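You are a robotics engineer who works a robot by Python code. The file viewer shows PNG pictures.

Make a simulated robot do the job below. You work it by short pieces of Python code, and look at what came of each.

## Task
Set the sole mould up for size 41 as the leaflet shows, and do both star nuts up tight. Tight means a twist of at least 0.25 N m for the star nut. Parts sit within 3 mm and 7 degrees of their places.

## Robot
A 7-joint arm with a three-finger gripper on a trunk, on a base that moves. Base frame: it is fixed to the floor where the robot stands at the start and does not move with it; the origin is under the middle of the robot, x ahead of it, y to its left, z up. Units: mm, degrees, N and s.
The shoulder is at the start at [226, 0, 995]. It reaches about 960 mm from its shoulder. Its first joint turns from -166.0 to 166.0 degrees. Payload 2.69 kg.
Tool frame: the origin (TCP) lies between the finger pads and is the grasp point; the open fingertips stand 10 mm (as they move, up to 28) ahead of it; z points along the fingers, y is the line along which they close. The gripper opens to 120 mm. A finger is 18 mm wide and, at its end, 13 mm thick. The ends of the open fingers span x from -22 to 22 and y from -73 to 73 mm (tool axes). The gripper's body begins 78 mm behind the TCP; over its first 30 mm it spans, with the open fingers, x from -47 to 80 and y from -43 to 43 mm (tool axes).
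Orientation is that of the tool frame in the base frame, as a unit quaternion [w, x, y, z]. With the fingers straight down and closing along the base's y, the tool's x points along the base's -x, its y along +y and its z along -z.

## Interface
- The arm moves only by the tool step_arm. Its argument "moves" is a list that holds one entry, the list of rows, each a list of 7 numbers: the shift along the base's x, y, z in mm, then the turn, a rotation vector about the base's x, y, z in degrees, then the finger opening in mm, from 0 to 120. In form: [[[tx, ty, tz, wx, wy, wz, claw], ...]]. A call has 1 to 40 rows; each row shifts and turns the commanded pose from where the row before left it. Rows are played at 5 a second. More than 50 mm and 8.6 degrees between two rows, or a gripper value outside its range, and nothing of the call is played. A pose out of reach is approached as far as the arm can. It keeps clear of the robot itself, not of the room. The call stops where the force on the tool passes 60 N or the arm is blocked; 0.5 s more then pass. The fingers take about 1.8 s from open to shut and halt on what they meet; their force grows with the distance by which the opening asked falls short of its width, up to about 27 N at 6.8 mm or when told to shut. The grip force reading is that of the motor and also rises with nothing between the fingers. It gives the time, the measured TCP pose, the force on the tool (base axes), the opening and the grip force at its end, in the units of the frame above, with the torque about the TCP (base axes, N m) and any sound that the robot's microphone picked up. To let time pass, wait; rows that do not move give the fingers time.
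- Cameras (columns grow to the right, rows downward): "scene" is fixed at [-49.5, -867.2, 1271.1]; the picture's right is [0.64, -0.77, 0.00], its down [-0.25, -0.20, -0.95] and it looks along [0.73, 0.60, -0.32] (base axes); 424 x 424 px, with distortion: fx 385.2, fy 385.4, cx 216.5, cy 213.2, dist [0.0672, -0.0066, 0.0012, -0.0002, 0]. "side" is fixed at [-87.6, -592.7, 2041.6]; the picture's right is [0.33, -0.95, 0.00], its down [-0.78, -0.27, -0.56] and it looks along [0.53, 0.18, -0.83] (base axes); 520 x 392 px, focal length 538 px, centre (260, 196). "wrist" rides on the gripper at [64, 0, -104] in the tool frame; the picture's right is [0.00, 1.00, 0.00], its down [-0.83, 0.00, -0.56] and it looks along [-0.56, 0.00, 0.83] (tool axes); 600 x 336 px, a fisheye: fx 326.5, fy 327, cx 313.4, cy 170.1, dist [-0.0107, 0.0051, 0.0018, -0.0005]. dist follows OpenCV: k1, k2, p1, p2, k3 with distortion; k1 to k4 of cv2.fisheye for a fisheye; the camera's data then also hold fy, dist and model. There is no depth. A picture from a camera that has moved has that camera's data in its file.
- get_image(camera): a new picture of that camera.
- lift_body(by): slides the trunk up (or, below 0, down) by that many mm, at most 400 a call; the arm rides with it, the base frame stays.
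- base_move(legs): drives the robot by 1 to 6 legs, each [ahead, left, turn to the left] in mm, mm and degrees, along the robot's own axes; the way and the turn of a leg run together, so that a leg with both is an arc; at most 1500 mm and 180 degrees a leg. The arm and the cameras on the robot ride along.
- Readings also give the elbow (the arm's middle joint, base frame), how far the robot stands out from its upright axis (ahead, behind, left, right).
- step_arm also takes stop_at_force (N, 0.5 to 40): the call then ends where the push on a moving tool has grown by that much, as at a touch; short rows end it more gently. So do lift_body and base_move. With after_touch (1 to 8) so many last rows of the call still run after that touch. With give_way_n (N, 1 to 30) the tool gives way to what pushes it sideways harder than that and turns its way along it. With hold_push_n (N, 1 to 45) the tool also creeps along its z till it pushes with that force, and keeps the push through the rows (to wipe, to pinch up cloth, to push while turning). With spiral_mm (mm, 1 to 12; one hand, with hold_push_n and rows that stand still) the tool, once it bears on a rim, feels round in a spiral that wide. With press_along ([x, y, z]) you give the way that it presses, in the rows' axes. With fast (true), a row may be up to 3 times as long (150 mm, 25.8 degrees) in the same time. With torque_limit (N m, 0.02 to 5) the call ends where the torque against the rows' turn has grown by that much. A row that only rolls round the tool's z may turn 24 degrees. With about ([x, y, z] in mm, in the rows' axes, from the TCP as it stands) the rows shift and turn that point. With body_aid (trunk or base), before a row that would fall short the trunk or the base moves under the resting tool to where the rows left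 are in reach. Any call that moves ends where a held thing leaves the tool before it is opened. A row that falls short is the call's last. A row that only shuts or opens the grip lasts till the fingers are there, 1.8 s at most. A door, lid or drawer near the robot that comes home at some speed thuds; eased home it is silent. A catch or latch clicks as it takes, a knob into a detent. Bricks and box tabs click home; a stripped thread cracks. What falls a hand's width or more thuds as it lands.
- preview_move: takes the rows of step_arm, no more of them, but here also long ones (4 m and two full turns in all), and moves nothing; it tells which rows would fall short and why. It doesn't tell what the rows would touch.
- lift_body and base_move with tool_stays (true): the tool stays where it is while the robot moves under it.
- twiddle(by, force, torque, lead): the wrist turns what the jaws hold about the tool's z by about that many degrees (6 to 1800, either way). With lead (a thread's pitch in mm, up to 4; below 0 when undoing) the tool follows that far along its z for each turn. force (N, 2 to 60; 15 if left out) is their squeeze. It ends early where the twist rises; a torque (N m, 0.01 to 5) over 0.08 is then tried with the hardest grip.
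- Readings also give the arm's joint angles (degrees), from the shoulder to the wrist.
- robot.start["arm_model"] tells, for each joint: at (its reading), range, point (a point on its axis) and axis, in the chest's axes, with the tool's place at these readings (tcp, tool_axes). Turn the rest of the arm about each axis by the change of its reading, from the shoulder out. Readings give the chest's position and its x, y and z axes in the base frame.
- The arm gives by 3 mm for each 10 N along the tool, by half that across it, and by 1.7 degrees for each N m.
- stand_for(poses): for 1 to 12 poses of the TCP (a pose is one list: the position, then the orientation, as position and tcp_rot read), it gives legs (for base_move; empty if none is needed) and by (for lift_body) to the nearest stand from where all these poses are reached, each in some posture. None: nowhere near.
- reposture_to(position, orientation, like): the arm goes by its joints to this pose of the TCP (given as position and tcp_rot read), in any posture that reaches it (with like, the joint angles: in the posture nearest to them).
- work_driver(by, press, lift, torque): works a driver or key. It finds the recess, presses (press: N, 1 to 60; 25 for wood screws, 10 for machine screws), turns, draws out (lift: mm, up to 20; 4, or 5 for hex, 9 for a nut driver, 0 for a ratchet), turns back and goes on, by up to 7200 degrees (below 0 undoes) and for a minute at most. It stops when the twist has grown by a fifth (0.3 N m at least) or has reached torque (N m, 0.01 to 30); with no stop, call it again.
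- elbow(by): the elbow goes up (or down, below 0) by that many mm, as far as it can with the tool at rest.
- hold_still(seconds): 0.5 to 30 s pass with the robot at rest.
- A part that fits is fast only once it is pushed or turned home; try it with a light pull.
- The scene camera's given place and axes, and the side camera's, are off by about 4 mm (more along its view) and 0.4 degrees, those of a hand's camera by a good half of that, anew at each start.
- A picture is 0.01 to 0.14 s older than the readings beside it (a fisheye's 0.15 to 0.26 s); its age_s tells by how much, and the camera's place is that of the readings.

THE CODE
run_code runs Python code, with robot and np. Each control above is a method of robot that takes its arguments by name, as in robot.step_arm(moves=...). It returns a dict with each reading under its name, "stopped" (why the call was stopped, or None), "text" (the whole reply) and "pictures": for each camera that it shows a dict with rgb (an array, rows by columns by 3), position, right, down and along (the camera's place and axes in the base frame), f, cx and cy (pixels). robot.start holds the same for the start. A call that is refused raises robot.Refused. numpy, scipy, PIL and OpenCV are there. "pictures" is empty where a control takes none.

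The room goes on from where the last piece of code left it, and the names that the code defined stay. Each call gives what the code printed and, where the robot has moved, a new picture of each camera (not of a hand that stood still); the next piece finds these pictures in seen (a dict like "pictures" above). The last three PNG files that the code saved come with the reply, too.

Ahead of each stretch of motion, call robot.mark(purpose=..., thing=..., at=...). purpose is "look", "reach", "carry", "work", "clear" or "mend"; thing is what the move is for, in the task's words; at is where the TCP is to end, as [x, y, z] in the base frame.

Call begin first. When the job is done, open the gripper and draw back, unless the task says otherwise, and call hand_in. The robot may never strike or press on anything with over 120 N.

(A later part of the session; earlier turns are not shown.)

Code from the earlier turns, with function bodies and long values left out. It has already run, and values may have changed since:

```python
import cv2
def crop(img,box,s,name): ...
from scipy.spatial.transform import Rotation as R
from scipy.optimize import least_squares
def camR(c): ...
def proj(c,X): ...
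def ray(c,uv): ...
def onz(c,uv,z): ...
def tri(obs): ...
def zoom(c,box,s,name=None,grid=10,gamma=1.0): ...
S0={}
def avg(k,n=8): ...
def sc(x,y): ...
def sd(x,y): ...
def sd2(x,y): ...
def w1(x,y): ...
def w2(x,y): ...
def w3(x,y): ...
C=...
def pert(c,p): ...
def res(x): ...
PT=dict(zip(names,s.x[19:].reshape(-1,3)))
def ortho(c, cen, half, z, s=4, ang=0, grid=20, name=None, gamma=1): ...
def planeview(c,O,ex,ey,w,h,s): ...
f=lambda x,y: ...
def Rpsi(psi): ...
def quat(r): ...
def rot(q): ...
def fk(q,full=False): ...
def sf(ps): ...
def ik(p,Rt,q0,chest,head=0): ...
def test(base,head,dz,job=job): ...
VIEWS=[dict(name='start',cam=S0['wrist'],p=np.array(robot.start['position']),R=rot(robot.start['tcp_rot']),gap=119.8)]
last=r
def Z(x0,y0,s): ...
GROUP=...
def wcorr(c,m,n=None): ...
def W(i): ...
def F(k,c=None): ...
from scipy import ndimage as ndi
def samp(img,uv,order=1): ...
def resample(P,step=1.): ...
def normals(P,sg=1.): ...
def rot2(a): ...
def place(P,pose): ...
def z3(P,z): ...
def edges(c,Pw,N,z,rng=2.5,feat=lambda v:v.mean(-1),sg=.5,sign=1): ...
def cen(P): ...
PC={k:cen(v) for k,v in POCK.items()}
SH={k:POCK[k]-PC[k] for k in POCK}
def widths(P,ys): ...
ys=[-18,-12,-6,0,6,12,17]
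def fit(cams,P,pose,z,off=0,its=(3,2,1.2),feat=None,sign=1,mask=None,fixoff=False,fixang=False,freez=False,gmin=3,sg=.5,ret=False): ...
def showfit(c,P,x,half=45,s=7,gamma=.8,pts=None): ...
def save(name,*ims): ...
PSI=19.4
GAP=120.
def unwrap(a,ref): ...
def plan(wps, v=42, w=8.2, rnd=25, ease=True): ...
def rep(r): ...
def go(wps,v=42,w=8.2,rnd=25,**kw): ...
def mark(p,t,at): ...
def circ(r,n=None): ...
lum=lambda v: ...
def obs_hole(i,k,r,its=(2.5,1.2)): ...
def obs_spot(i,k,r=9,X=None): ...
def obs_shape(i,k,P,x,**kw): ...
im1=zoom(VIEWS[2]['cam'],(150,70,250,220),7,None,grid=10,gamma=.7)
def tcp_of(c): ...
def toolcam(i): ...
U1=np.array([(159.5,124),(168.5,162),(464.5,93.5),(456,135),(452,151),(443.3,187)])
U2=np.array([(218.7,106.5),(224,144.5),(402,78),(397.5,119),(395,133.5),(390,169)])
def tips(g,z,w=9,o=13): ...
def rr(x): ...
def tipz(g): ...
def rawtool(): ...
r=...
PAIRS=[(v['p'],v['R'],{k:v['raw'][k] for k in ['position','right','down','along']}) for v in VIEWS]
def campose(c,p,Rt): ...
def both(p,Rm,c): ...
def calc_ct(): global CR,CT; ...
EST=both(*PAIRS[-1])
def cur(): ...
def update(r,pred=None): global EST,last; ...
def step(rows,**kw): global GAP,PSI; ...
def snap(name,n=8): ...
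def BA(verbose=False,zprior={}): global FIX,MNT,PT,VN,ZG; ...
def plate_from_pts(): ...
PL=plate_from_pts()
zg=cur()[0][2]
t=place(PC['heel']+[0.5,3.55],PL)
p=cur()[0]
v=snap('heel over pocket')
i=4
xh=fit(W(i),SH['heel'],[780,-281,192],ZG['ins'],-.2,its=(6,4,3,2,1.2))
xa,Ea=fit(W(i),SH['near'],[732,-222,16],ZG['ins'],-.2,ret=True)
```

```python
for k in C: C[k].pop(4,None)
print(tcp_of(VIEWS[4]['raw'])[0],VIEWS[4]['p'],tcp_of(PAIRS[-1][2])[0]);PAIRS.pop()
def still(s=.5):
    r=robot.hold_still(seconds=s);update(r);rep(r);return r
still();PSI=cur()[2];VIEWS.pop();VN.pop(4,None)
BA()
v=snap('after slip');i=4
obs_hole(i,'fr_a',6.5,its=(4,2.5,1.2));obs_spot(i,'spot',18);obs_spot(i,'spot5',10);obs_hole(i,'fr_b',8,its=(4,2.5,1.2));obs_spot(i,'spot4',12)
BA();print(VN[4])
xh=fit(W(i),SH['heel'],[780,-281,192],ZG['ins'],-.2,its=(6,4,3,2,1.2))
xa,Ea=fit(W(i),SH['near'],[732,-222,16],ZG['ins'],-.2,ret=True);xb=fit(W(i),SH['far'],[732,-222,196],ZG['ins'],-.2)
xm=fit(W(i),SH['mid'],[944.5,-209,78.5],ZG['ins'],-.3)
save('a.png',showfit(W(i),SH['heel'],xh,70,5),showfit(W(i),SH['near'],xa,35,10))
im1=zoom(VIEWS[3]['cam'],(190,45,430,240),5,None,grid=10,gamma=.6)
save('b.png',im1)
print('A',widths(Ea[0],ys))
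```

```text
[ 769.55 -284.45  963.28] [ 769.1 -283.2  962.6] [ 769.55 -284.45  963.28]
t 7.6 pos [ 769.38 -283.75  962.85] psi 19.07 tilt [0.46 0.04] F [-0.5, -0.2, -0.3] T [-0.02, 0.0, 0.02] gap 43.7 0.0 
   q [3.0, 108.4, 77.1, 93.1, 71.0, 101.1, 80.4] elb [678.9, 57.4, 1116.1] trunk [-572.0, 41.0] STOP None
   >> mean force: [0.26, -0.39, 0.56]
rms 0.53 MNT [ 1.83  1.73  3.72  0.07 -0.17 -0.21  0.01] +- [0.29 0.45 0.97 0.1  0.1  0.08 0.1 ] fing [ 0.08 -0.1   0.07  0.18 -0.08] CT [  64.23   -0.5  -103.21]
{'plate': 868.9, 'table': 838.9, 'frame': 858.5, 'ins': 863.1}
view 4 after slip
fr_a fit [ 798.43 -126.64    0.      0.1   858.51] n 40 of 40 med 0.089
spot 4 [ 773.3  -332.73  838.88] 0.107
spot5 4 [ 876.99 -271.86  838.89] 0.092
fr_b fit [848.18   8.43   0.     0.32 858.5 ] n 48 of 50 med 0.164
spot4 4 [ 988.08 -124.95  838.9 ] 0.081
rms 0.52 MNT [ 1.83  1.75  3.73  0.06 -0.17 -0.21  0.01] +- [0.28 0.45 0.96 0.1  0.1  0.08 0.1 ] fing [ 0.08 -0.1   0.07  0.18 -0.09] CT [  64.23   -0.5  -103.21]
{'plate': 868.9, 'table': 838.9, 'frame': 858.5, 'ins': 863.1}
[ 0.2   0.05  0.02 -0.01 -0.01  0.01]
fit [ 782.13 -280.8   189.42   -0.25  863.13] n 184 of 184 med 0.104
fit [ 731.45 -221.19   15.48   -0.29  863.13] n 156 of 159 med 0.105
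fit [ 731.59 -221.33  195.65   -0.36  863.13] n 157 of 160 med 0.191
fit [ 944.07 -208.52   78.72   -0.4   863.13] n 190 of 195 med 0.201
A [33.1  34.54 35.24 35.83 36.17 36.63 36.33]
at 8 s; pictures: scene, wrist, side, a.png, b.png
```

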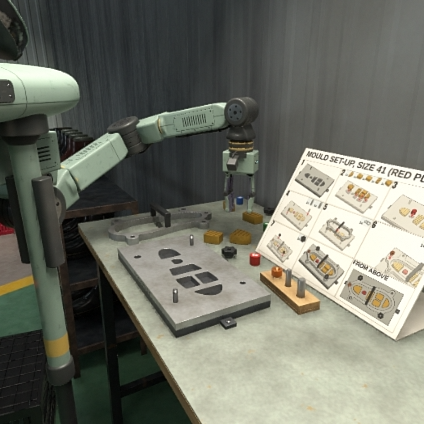

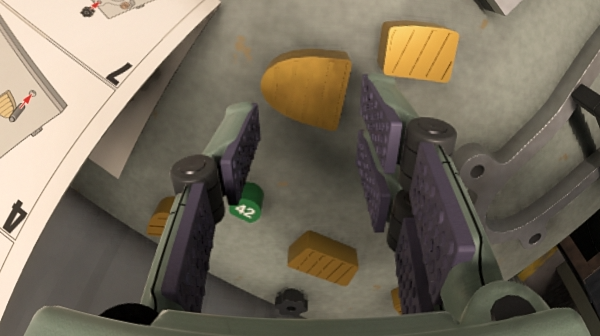

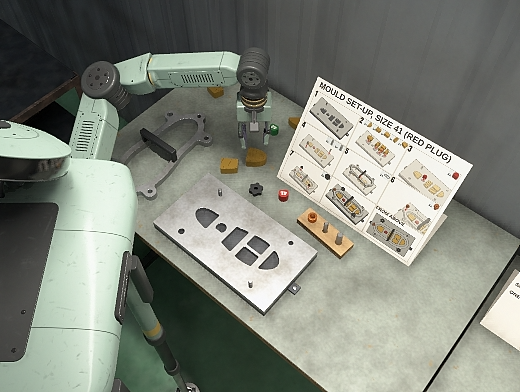

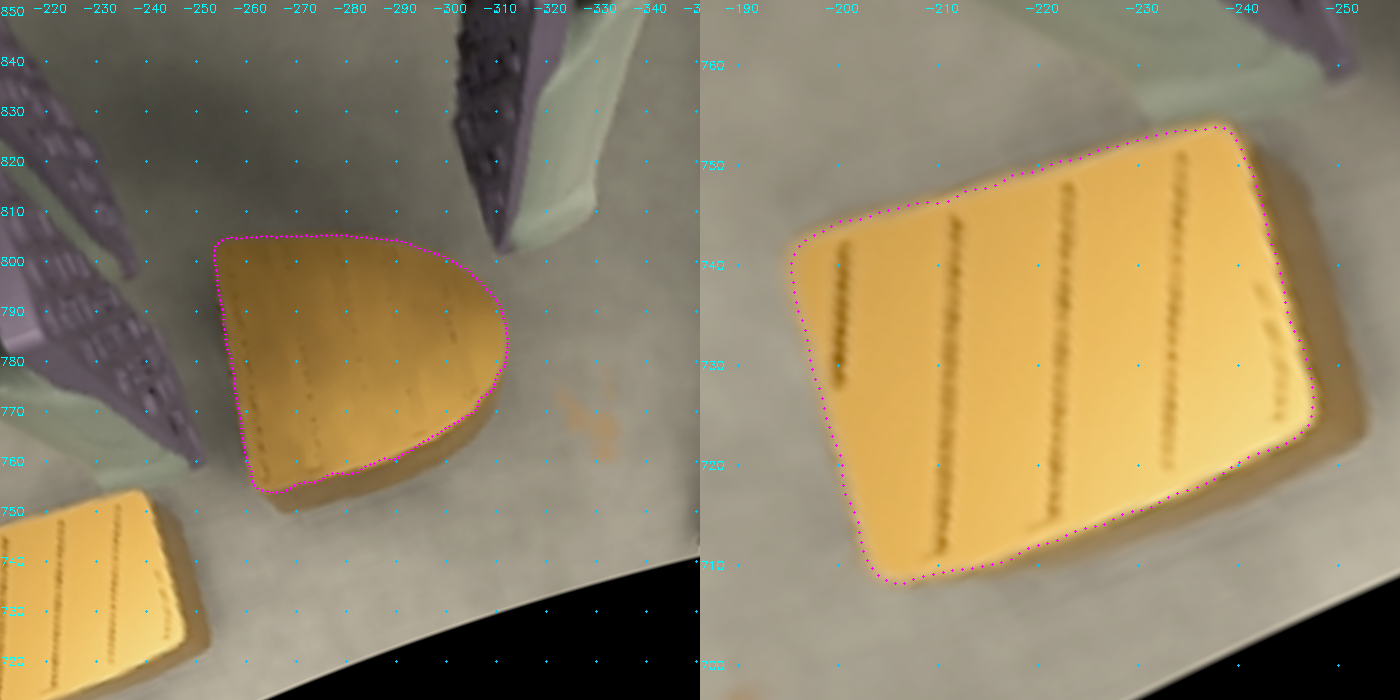

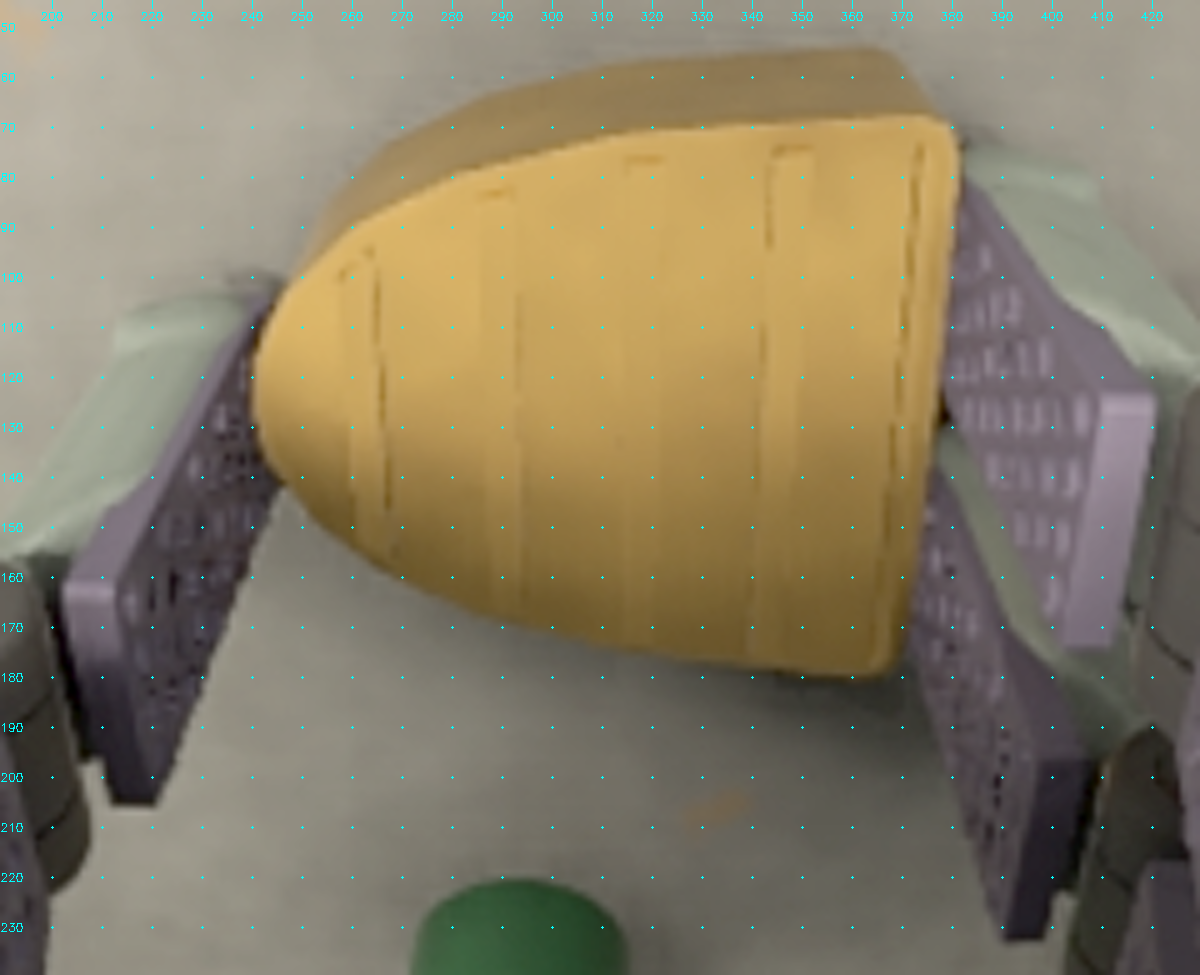

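```python
g=place(np.array([0.5,3.55]),xh);tz=ZG['ins']-19+tipz(55);ps=xh[2]-180
mark('mend','heel insert',[*g,tz])
rows=plan([[*g,915,ps,65],[*g,tz,ps,65]],v=25)
step(rows+[[0,0,0,0,0,0,0]])
v=snap('heel grip2');ZGR=cur()[0][2]
def inhand(i,P,x0,ztop,its=(3,2,1.2),**kw):
    # fit the held part in a level frame tied to the tool: TCP at the origin, psi=0
    c=wcorr(campose(VIEWS[i]['raw'],np.zeros(3),Rpsi(0)),MNT)
    return fit(c,P,x0[:3],ztop,x0[3] if len(x0)>3 else -.2,its=its,**kw),c
h0,c0=inhand(5,SH['heel'],[0,3.5,180],ZG['ins']-ZGR)
mark('mend','heel insert',[*g,tz+12])
step([[0,0,5,0,0,0,0],[0,0,7,0,0,0,0],[0,0,0,0,0,0,0],[0,0,0,0,0,0,0],[0,0,0,0,0,0,0]])
v=snap('heel lifted')
h1,c1=inhand(6,SH['heel'],h0,h0[4],fixoff=True,freez=True)
save('a.png',zoom(VIEWS[5]['cam'],(190,45,430,240),3,None,grid=20,gamma=.7),zoom(VIEWS[6]['cam'],(190,45,430,240),3,None,grid=20,gamma=.7))
```

```text
meas-pred [-0.03 -0.51 -0.46] [-0.2  -0.07  0.1 ]
t 10.1 pos [ 782.2  -284.67  870.99] psi 9.47 tilt [ 0.04 -0.1 ] F [-0.3, 0.0, 0.5] T [0.01, -0.04, 0.02] gap 55.3 26.8 
   q [2.4, 100.8, 83.4, 96.5, 78.5, 95.1, 89.8] elb [688.6, 62.8, 1067.2] trunk [-572.0, 41.0] STOP None
   >> joints allow a turn about the tool's z of: [80.0, -270.0]
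view 5 heel grip2
fit [ -0.18   3.69 179.28  -0.2   -7.86] n 180 of 184 med 0.102
   meas-pred [ 1.11  0.1  -1.76] [-0.14  0.06  0.04]
t 11.2 pos [ 782.82 -284.61  882.02] psi 9.49 tilt [ 0.01 -0.17] F [0.2, 0.2, -4.5] T [0.03, -0.01, 0.01] gap 55.3 26.6 
   q [2.5, 101.6, 82.5, 95.9, 77.6, 95.9, 90.1] elb [686.5, 65.1, 1072.1] trunk [-572.0, 41.0] STOP None
   >> mean force: [-0.02, 0.1, -4.43]
   >> joints allow a turn about the tool's z of: [80.0, -270.0]
view 6 heel lifted
fit [ -0.14   3.7  179.36  -0.2   -7.92] n 180 of 184 med 0.105
at 11 s; pictures: scene, wrist, side, a.png
```

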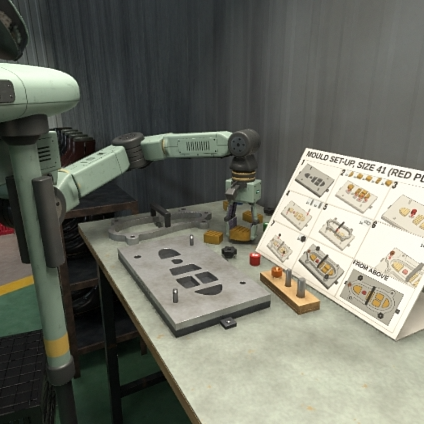

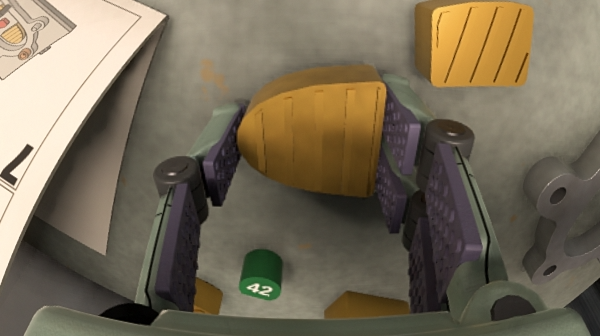

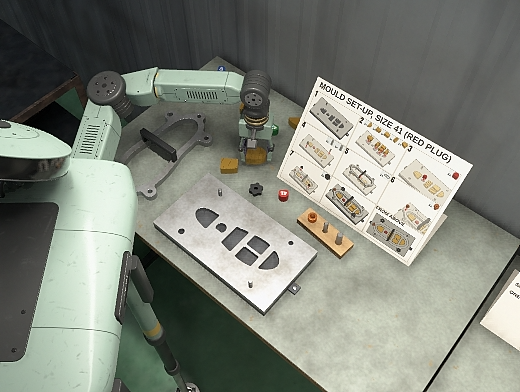

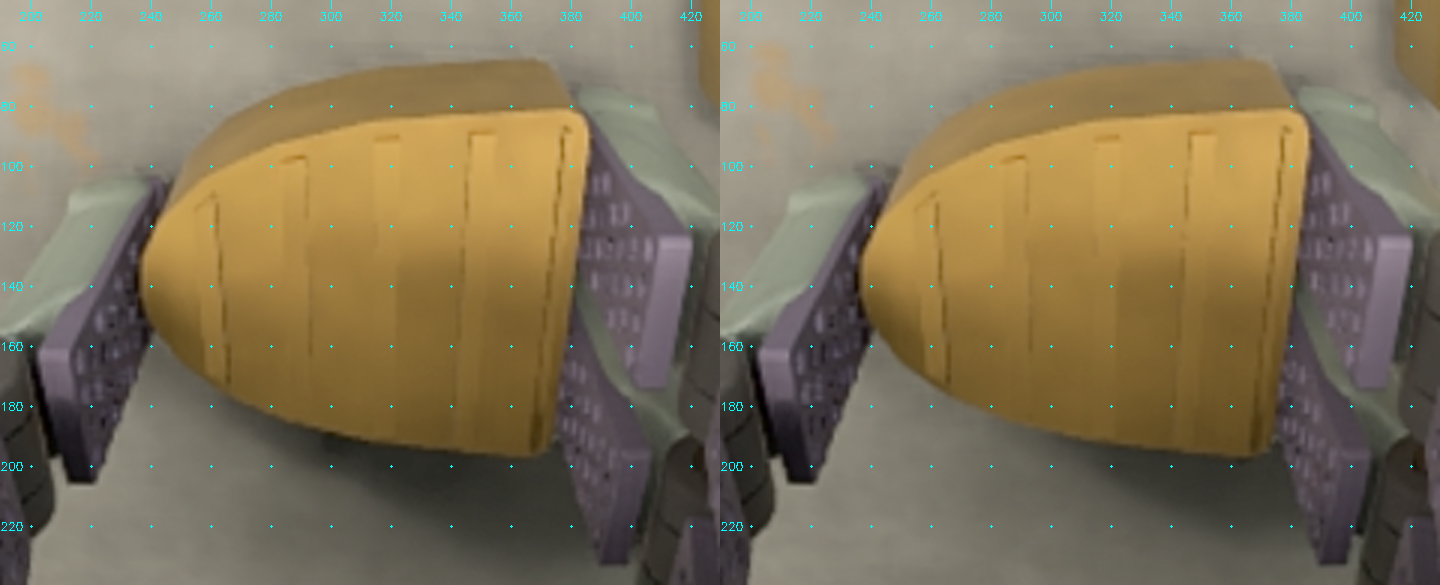

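```python
def plan(wps,v=42,w=8.2,rnd=25,ease=True):
    p,Rm,ps=cur();ps=unwrap(ps,PSI)
    Q=np.array([list(p)+[ps,GAP]]+[list(a) for a in wps],float)
    def dur(D): return np.maximum(np.maximum(np.linalg.norm(D[:,:3],axis=1)/v,abs(D[:,3])/w),abs(D[:,4])/13)
    T=np.r_[0,np.cumsum(np.maximum(dur(np.diff(Q,axis=0)),1e-3))]
    t=np.linspace(0,T[-1],600);Y=np.stack([np.interp(t,T,Q[:,i]) for i in range(5)],-1)
    if len(wps)>1 and rnd:
        sg=min(rnd/v/2/(t[1]-t[0]),60);k=int(4*sg)+1
        Yp=np.vstack([2*Y[0]-Y[k:0:-1],Y,2*Y[-1]-Y[-2:-k-2:-1]]);Y=ndi.gaussian_filter1d(Yp,sg,axis=0)[k:-k];Y[0]=Q[0];Y[-1]=Q[-1]
    S=np.r_[0,np.cumsum(dur(np.diff(Y,axis=0))+1e-9)]
    n=1
    while True:
        j=np.arange(n);wt=np.minimum(1,np.minimum(.38*(j+1),.36*(n-j))) if ease else np.ones(n)
        if wt.sum()>=S[-1]: break
        n+=1
    s=np.r_[0,np.cumsum(wt)]/wt.sum()*S[-1];K=np.stack([np.interp(s,S,Y[:,i]) for i in range(5)],-1)
    tilt=(Rm*Rpsi(ps).inv()).as_rotvec();rows=[];Rp=Rm
    for i in range(1,n+1):
        Rn=R.from_rotvec(tilt*(1-i/n))*Rpsi(K[i,3])
        rows.append([float(a) for a in np.r_[K[i,:3]-K[i-1,:3],(Rn*Rp.inv()).as_rotvec(degrees=True),np.clip(round(K[i,4],1),0,120)]]);Rp=Rn
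    return rows
def target(h,pose):
    # TCP xy and psi that put a part held at h onto pose
    ps=pose[2]-h[2];return np.asarray(pose[:2])-rot2(ps)@h[:2],ps
PL=plate_from_pts()
t,ps=target(h1,np.r_[place(PC['heel'],PL),PL[2]]);ps=unwrap(ps,158);zg=ZGR;print(t,ps)
mark('carry','heel insert',[*t,zg+25])
p=cur()[0]
go([[p[0],p[1],zg+42,PSI+8,0],[p[0]-55,p[1]-3,zg+78,PSI+40,0],[t[0]+35,t[1]-15,zg+78,ps-15,0],[*t,zg+58,ps,0],[*t,zg+40,ps,0]],v=24)
still()
v=snap('heel over pocket')
zoom(v['cam'],(0,0,600,336),2.5,'a.png',grid=20,gamma=.9)
```

```text
[ 550.61 -224.15] 159.0570569644667
   meas-pred [-0.7   0.2   1.14] [-0.03  0.22 -0.22]
t 15.7 pos [ 550.23 -224.04  911.62] psi 158.95 tilt [-0.11 -0.01] F [-0.8, -0.2, -5.0] T [0.0, 0.03, -0.01] gap 55.3 27.2 
   q [-8.7, 109.5, 68.1, 135.5, 60.8, 90.3, -90.2] elb [650.4, 121.9, 1128.7] trunk [-572.0, 41.0] STOP None
   >> joints allow a turn about the tool's z of: [270.0, -90.0]
t 16.2 pos [ 549.98 -223.93  911.98] psi 158.85 tilt [-0.23 -0.1 ] F [-1.1, -0.6, -5.8] T [0.02, -0.01, -0.02] gap 55.3 26.5 
   q [-8.7, 109.5, 68.1, 135.5, 60.8, 90.3, -90.1] elb [650.4, 121.9, 1128.7] trunk [-572.0, 41.0] STOP None
   >> mean force: [-0.24, 0.1, -4.65]
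view 7 heel over pocket
at 16 s; pictures: scene, wrist, side, a.png
```

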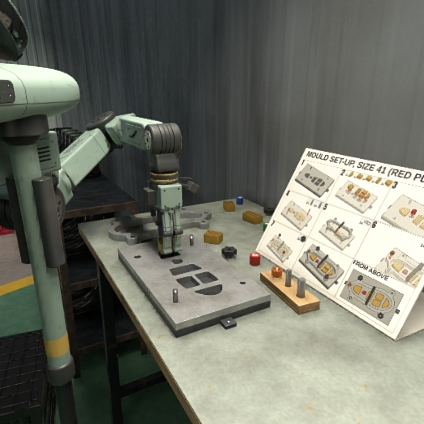

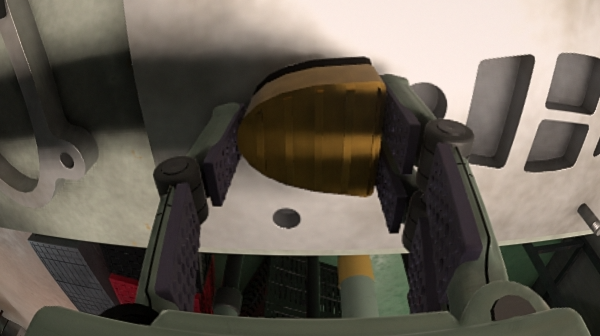

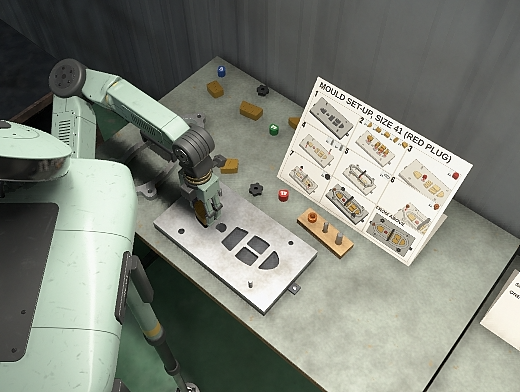

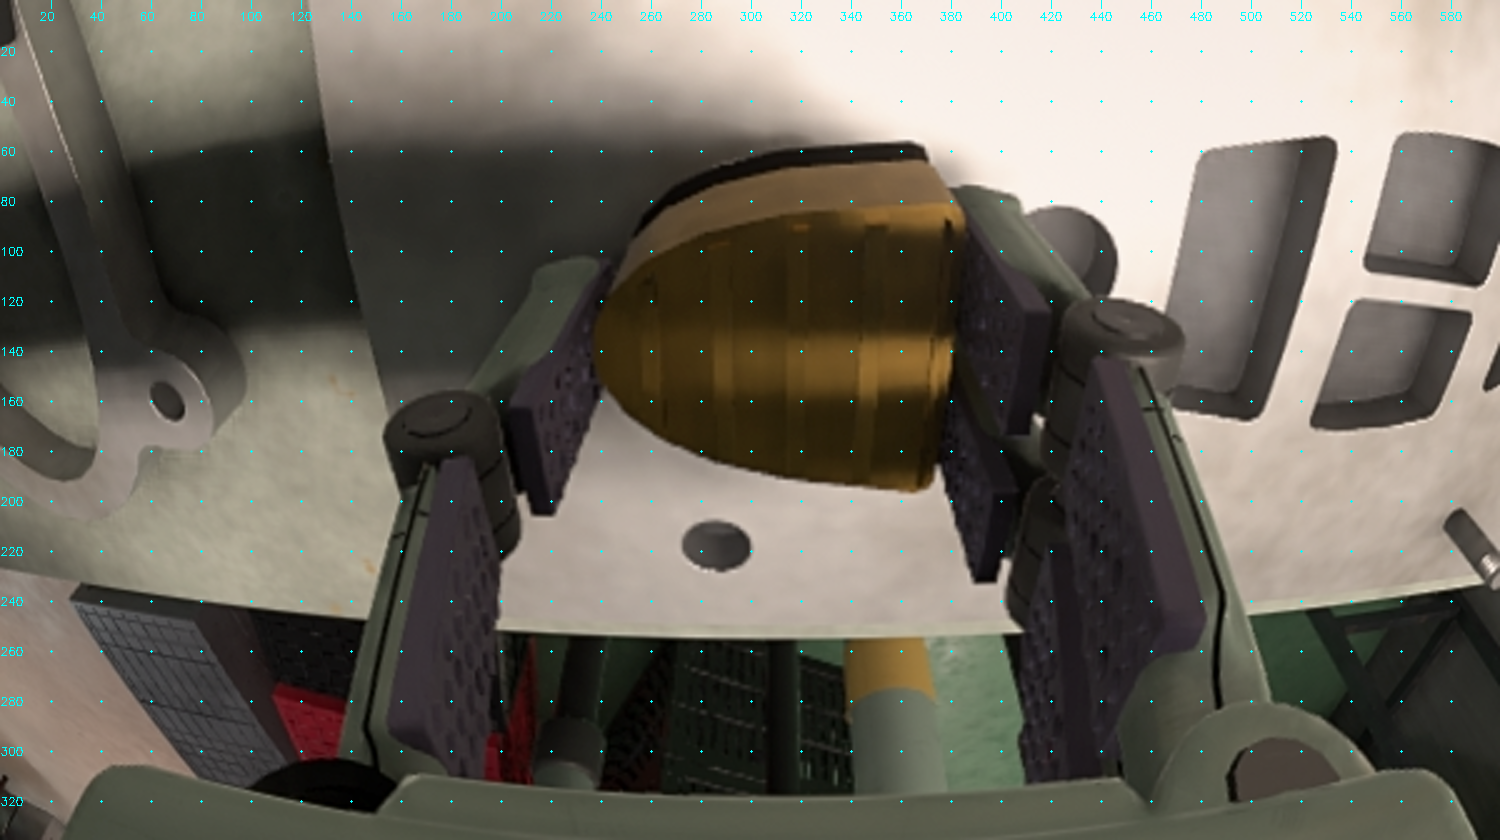

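```python
def obs_pocket(i,k,its=(2.5,1.5,1.0),mask=None,**kw):
    c=W(i) if not isinstance(i,str) else F(i);print(k,i,end=' ')
    y=fit(c,SH[k],np.r_[place(PC[k],PL),PL[2]],ZG['plate'],0.2,its=its,feat=lum,mask=mask,gmin=6,**kw)
    C.setdefault('P'+k,{})[i]=proj(c,np.r_[y[:2],y[4]])
    if 'P'+k not in GROUP['plate']: GROUP['plate'].append('P'+k)
    return y
for k in SH:
    print(place(PC[k],PL));obs_pocket(0,k)
    if k not in('heel','plug'): obs_pocket('side',k)
i=7
for k in ['mid','near','far']: obs_pocket(i,k)
obs_hole(0,'holeBig',8);obs_hole(i,'holeBig',8,its=(4,2.5,1.2));obs_hole(1,'fr_e',6.5);obs_hole(i,'fr_e',6.5,its=(4,2.5,1.2))
BA();print(VN[7])
def plate_pose():
    ks=[k for k in PC if 'P'+k in PT];A=np.array([PC[k] for k in ks]);B=np.array([PT['P'+k][:2] for k in ks])
    s=least_squares(lambda x:(place(A,x)-B).ravel(),PL);print('PL',s.x,np.abs(s.fun).max().round(2));return s.x
PL=plate_pose()
def showplate(c,cen,half,s=6,gamma=.7,z=None):
    z=ZG['plate'] if z is None else z
    hx,hy=(half,half) if np.isscalar(half) else half
    cw=place(np.array(cen,float),PL);im=ortho(c,cw,(hx,hy),z,s,ang=PL[2],grid=10,gamma=gamma)
    for k in SH:
        for p in SH[k]+PC[k]-cen: cv2.circle(im,(int(round((hy-p[1])*s)),int(round((hx-p[0])*s))),1,(255,0,255),-1)
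    return im
save('a.png',showplate(W(7),(0,15),(55,125),6))
h2,c1=inhand(7,SH['heel'],h1,h1[4],fixoff=True,freez=True)
```

```text
[ 549.43 -227.65]
heel 0 fit [ 549.46 -227.78  -21.57   -0.02  868.88] n 184 of 184 med 0.006
[ 532.37 -276.48]
plug 0 fit [ 532.41 -276.57  -21.64   -0.01  868.88] n 85 of 85 med 0.005
[ 514.24 -318.24]
mid 0 fit [ 514.3  -318.31  -21.56   -0.03  868.88] n 195 of 195 med 0.001
mid side fit [ 514.18 -318.44  -21.75   -0.15  868.88] n 195 of 195 med 0.114
[ 516.43 -380.5 ]
far 0 fit [ 516.49 -380.5   -21.53   -0.04  868.88] n 160 of 160 med 0.097
far side fit [ 516.36 -380.81  -21.54   -0.15  868.88] n 156 of 160 med 0.178
[ 476.71 -363.96]
near 0 fit [ 476.81 -364.01  -21.55   -0.02  868.88] n 159 of 159 med 0.007
near side fit [ 476.54 -364.4   -21.44   -0.12  868.88] n 158 of 159 med 0.148
[ 481.08 -423.54]
toe 0 fit [ 481.18 -423.5   -21.57   -0.02  868.88] n 157 of 157 med 0.001
toe side fit [ 481.35 -424.16  -21.43   -0.16  868.88] n 143 of 157 med 0.172
mid 7 fit [ 513.72 -317.77  -21.66    0.01  868.88] n 175 of 195 med 0.103
near 7 fit [ 476.37 -363.27  -21.49   -0.08  868.88] n 159 of 159 med 0.109
far 7 fit [ 515.75 -379.66  -21.76   -0.03  868.88] n 119 of 160 med 0.173
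holeBig fit [ 489.82 -185.56   -0.      0.15  868.89] n 50 of 50 med 0.101
holeBig fit [ 489.   -185.65   -0.      0.25  868.89] n 50 of 50 med 0.082
fr_e fit [580.41 -54.71   0.    -0.02 858.54] n 40 of 40 med 0.099
fr_e fit [578.49 -54.31  -0.    -0.02 858.54] n 40 of 40 med 0.063
rms 0.5 MNT [ 1.61  1.42  2.86  0.05 -0.19 -0.22 -0.01] +- [0.25 0.44 0.82 0.1  0.09 0.07 0.09] fing [ 0.37 -0.09  0.3   0.23 -0.02] CT [  63.73   -0.41 -103.3 ]
{'plate': 869.0, 'table': 839.3, 'frame': 859.1, 'ins': 863.5}
[ 0.31 -0.03  0.19 -0.02 -0.01 -0.05]
PL [ 517.55 -315.62  -21.57] 0.11
fit [ -0.41   3.8  179.46  -0.2   -7.65] n 161 of 184 med 0.129
at 16 s; pictures: a.png
```

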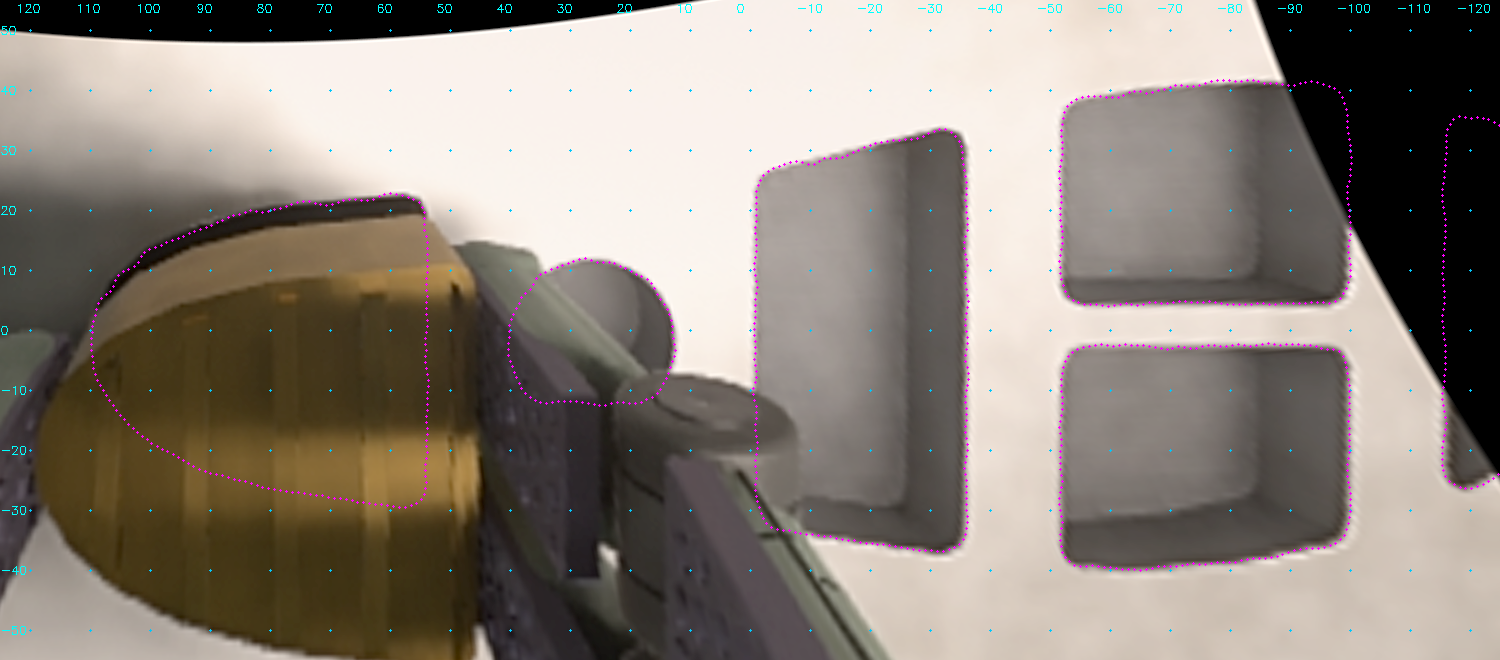

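```python
def vpose(i):
    if i<0:i+=len(VIEWS)
    c=VIEWS[i]['cam'];return tcp_of(pert(c,VN[i]) if i in VN else c)
def held_world(i,h,dz=0):
    p,Rt=vpose(i);Q=Rt*Rpsi(0).inv();e=Q.apply(np.r_[rot2(h[2])@[1,0],0])
    return p+Q.apply([h[0],h[1],h[4]+dz]),np.degrees(np.arctan2(e[1],e[0]))
def corr(i,h,k,dz=-24):
    b,a=held_world(i,h,dz);d=place(PC[k],PL)-b[:2];da=unwrap(PL[2]-a,0)
    off=b[:2]-vpose(i)[0][:2];d=d-(rot2(da)@off-off)
    print('bottom',b,'above plate %.1f'%(b[2]-ZG['plate']),'corr',d,round(da,2));return d,da,b[2]-ZG['plate']
d,da,hh=corr(7,h2,'heel')
p=cur()[0];mark('carry','heel insert',[p[0]+d[0],p[1]+d[1],p[2]-hh-5])
step([[d[0],d[1],-(hh-4),0,0,da,0]]+[[0,0,-2,0,0,0,0]]*5,stop_at_force=4)
still();v=snap('heel in')
print(held_world(-1,h2,-24))
```

```text
bottom [ 549.21 -227.71  880.52] above plate 11.5 corr [-0.31 -0.1 ] 0.17
t 18.1 pos [ 550.58 -223.96  898.04] psi 158.81 tilt [-0.16 -0.03] F [-0.7, -0.1, -3.0] T [0.08, -0.06, 0.02] gap 55.3 26.4 
   q [-8.5, 109.0, 70.3, 136.6, 62.7, 88.9, -90.5] elb [656.2, 121.1, 1122.8] trunk [-572.0, 41.0] STOP stopped in row 6: the force on the tool changed by as much as was asked; the commanded pose now lies on the row's line, as far along as the tool got
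   >> joints allow a turn about the tool's z of: [270.0, -90.0]
   >> stopped in row 6: the force on the tool changed by as much as was asked; the commanded pose now lies on the row's line, as far along as the tool got
t 18.6 pos [ 550.57 -223.96  898.04] psi 158.82 tilt [-0.22 -0.02] F [-0.5, 0.9, -3.4] T [0.06, -0.01, -0.01] gap 55.3 26.1 
   q [-8.5, 109.0, 70.3, 136.6, 62.7, 88.9, -90.5] elb [656.2, 121.1, 1122.8] trunk [-572.0, 41.0] STOP None
   >> mean force: [-0.01, 0.11, -2.96]
view 8 heel in
(array([ 549.47, -227.66,  866.4 ]), np.float64(-21.72799419426945))
at 19 s; pictures: scene, wrist, side
```

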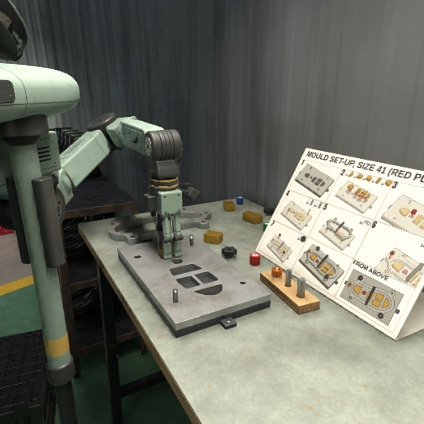

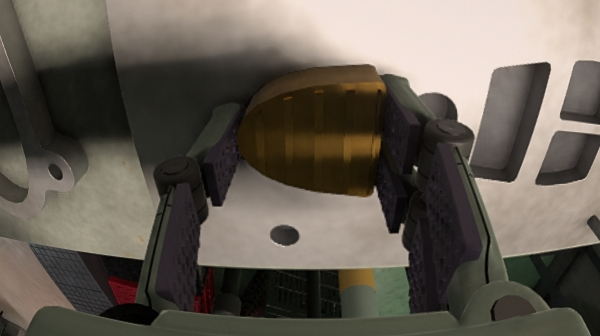

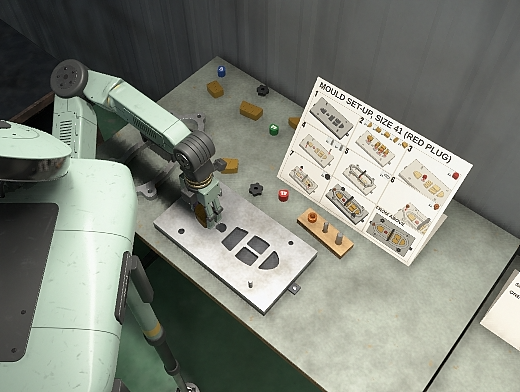

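```python
i=8
for k in ['mid','near']: print(place(PC[k],PL));obs_pocket(i,k)
print(PT['holeBig']);obs_hole(i,'holeBig',8);obs_hole(i,'fr_e',6.5)
def localize(i):
    if i<0:i+=len(VIEWS)
    ks=[k for k in C if i in C[k] and k in PT];X=np.array([PT[k] for k in ks]);uv=np.array([C[k][i] for k in ks])
    s=least_squares(lambda n:np.r_[(proj(wcorr(VIEWS[i]['cam'],MNT,n),X)-uv).ravel()/.35,n/[.6,.6,.6,.1,.1,.1]],np.zeros(6),loss='soft_l1');VN[i]=s.x;print('loc',i,ks,s.x,'maxres',np.abs(s.fun[:-6]*.35).max().round(2))
localize(8)
h3,c1=inhand(8,SH['heel'],h2,h2[4],fixoff=True,freez=True);corr(8,h3,'heel')
save('a.png',zoom(VIEWS[8]['cam'],(190,40,440,210),6,None,grid=20,gamma=.55))
```

```text
[ 513.75 -318.41]
mid 8 fit [ 514.17 -318.35  -21.47    0.19  869.01] n 188 of 195 med 0.106
[ 476.24 -364.14]
near 8 fit [ 476.53 -364.31  -21.42    0.14  869.01] n 141 of 159 med 0.104
[ 489.31 -185.53  869.02]
holeBig fit [ 489.46 -185.1    -0.      0.3   869.02] n 50 of 50 med 0.084
fr_e fit [579.79 -53.55  -0.    -0.03 859.11] n 40 of 40 med 0.079
loc 8 ['holeBig', 'fr_e', 'Pmid', 'Pnear'] [-0.5  -0.16 -0.42 -0.03  0.02 -0.03] maxres 0.1
fit [ -0.42   3.83 179.48  -0.2   -7.54] n 165 of 184 med 0.133
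bottom [ 548.94 -227.9   866.09] above plate -2.9 corr [-0.03  0.09] 0.16
at 19 s; pictures: a.png
```

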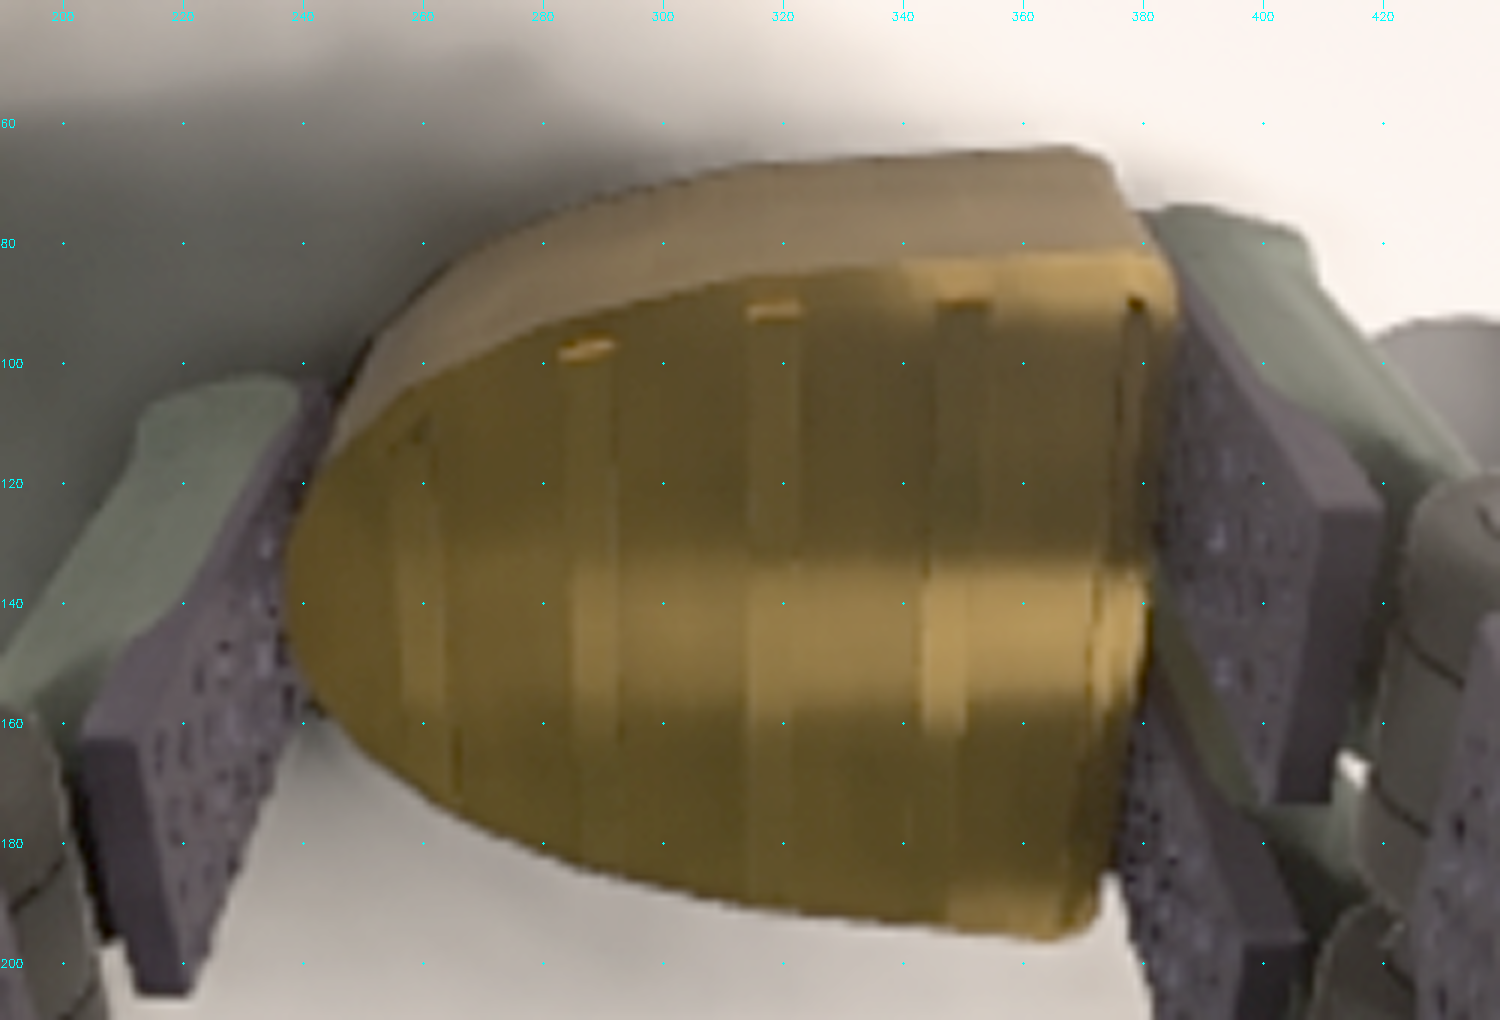

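```python
p=cur()[0];mark('clear','heel insert',p)
step([[0,0,0,0,0,0,62],[0,0,0,0,0,0,62],[0,0,0,0,0,0,62]])
v=snap('heel released');i=len(VIEWS)-1
for k in ['mid','near']: obs_pocket(i,k)
obs_hole(i,'holeBig',8);obs_hole(i,'fr_e',6.5);localize(i)
x=fit(W(i),SH['heel'],np.r_[place(PC['heel'],PL),PL[2]],ZG['plate']+12,-.2,fixoff=True,freez=True);print(place(PC['heel'],PL),x[4]-ZG['plate'])
save('a.png',zoom(v['cam'],(190,40,440,210),4,None,grid=20,gamma=.55)[:630],showfit(W(i),SH['heel'],x,gamma=.55))
```

```text
meas-pred [-0.2  -0.26 -0.1 ] [-0.  0.  0.]
t 19.5 pos [ 550.46 -224.1   897.99] psi 158.82 tilt [-0.22 -0.02] F [0.4, -0.6, -0.5] T [-0.02, -0.03, -0.01] gap 61.6 0.0 
   q [-8.4, 109.0, 70.3, 136.6, 62.7, 88.9, -90.6] elb [656.2, 121.1, 1122.8] trunk [-572.0, 41.0] STOP None
   >> mean force: [0.11, -0.04, -0.63]
   >> joints allow a turn about the tool's z of: [270.0, -90.0]
view 9 heel released
mid 9 fit [ 514.37 -318.15  -21.69    0.24  869.01] n 171 of 195 med 0.104
near 9 fit [ 476.64 -364.12  -21.34    0.14  869.01] n 141 of 159 med 0.107
holeBig fit [ 489.53 -184.88   -0.      0.34  869.02] n 50 of 50 med 0.078
fr_e fit [579.99 -53.31   0.     0.02 859.11] n 40 of 40 med 0.064
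loc 9 ['holeBig', 'fr_e', 'Pmid', 'Pnear'] [-0.66 -0.29 -0.44 -0.05  0.01 -0.02] maxres 0.09
fit [ 548.85 -227.49  -21.94   -0.2   879.35] n 174 of 184 med 0.106
[ 548.92 -227.81] 10.335803938800495
at 20 s; pictures: scene, wrist, side, a.png
```

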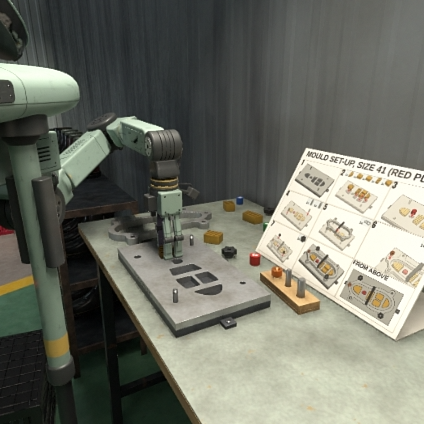

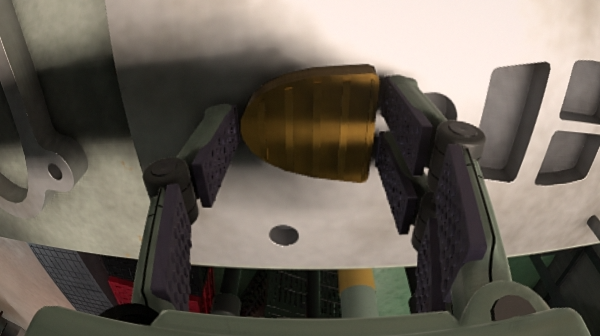

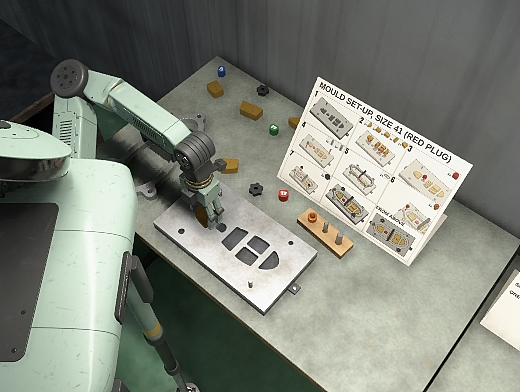

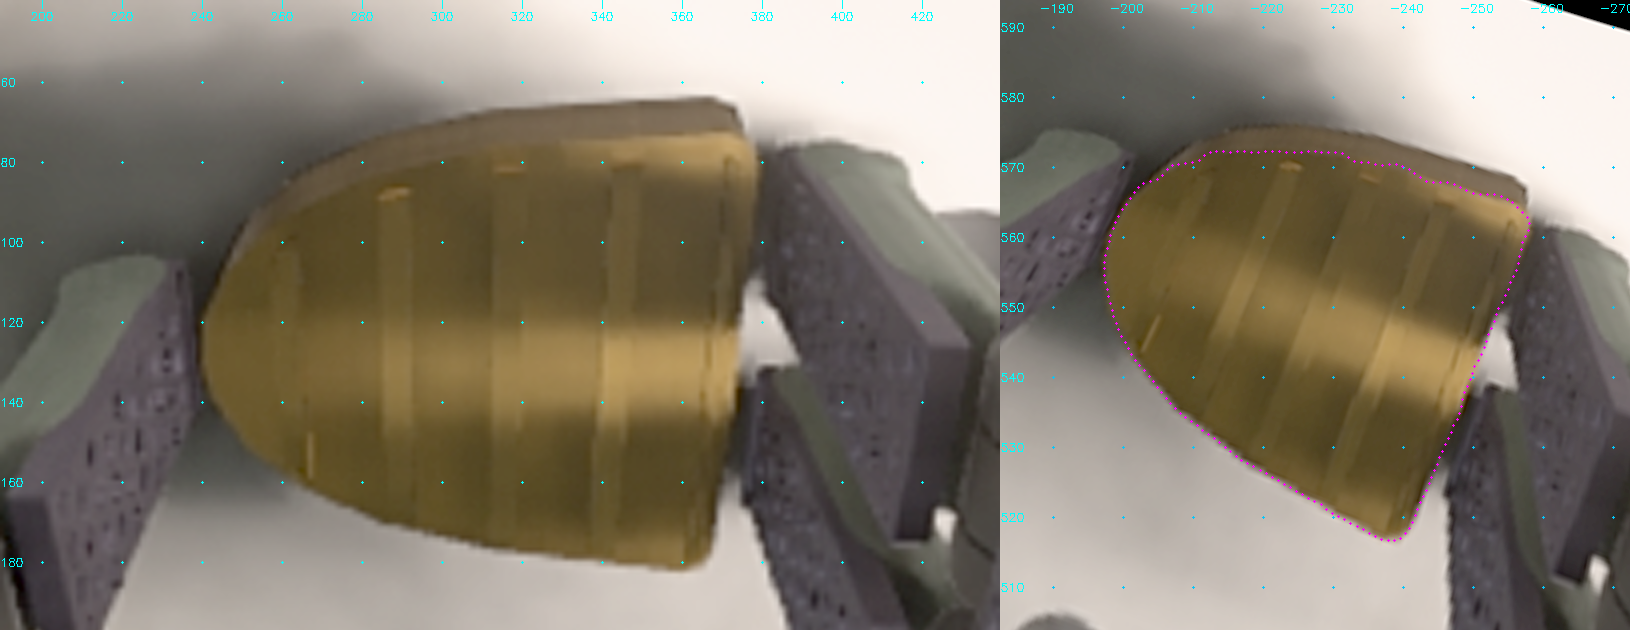

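```python
xa=fit([W(1),W(4)],SH['near'],[731.5,-221.2,15.5],ZG['ins'],-.3)
for k,a0 in [('far',135),('far',-45)]:
    xb_=fit([W(1),W(2),W(3)],SH[k],[992,-77,a0],ZG['ins'],-.3,its=(4,3,2,1.5),fixoff=True,sg=.8)
    if a0==135: xb=xb_
    else: xb2=xb_
save('a.png',showfit(W(3),SH['far'],xb,gamma=.6),showfit(W(1),SH['far'],xb2,gamma=.6))
def gripc(k):
    P=SH[k];return np.array([0,(P[:,1].max()+P[:,1].min())/2])
print(gripc('near'))
g=place(gripc('near')+[1,0],xa);tz=ZG['ins']-18+tipz(47.5);ps=xa[2]+180
p=cur()[0]
mark('reach','forefoot insert (near pocket)',[*g,tz])
rows=plan([[p[0],p[1],935,PSI,62],[p[0]+35,p[1],958,PSI+8,62],[g[0]-30,g[1],955,ps-6,62],[*g,920,ps,62],[*g,tz,ps,62]],v=40)
print(robot.preview_move(moves=[rows])['text'])
step(rows+[[0,0,0,0,0,0,0]])
v=snap('near grip');ZGR=cur()[0][2]
h0,c0=inhand(-1,SH['near'],[1,0,180],ZG['ins']-ZGR)
save('b.png',showfit(c0,SH['near'],h0))
```

```text
fit [ 730.9  -221.3    15.62   -0.36  863.5 ] n 313 of 318 med 0.21
fit [991.64 -75.74 140.93  -0.3  863.5 ] n 364 of 480 med 0.389
fit [991.38 -76.08 -40.31  -0.3  863.5 ] n 313 of 480 med 0.519
[ 0.   -0.44]
every row is in reach
   meas-pred [ 0.1  -0.29 -0.82] [-0.25 -0.19  0.41]
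t 22.8 pos [ 732.09 -221.74  872.33] psi 196.04 tilt [ 0.19 -0.25] F [-0.4, -0.3, -0.5] T [0.01, 0.03, 0.0] gap 46.7 26.8 
   q [-10.5, 108.3, 84.7, 112.8, 71.2, 87.4, -99.2] elb [657.3, 138.1, 1110.7] trunk [-572.0, 41.0] STOP None
   >> joints allow a turn about the tool's z of: [270.0, -80.0]
view 10 near grip
fit [  0.71  -0.44 180.1   -0.22  -8.83] n 141 of 159 med 0.13
at 23 s; pictures: scene, wrist, side, a.png, b.png
```

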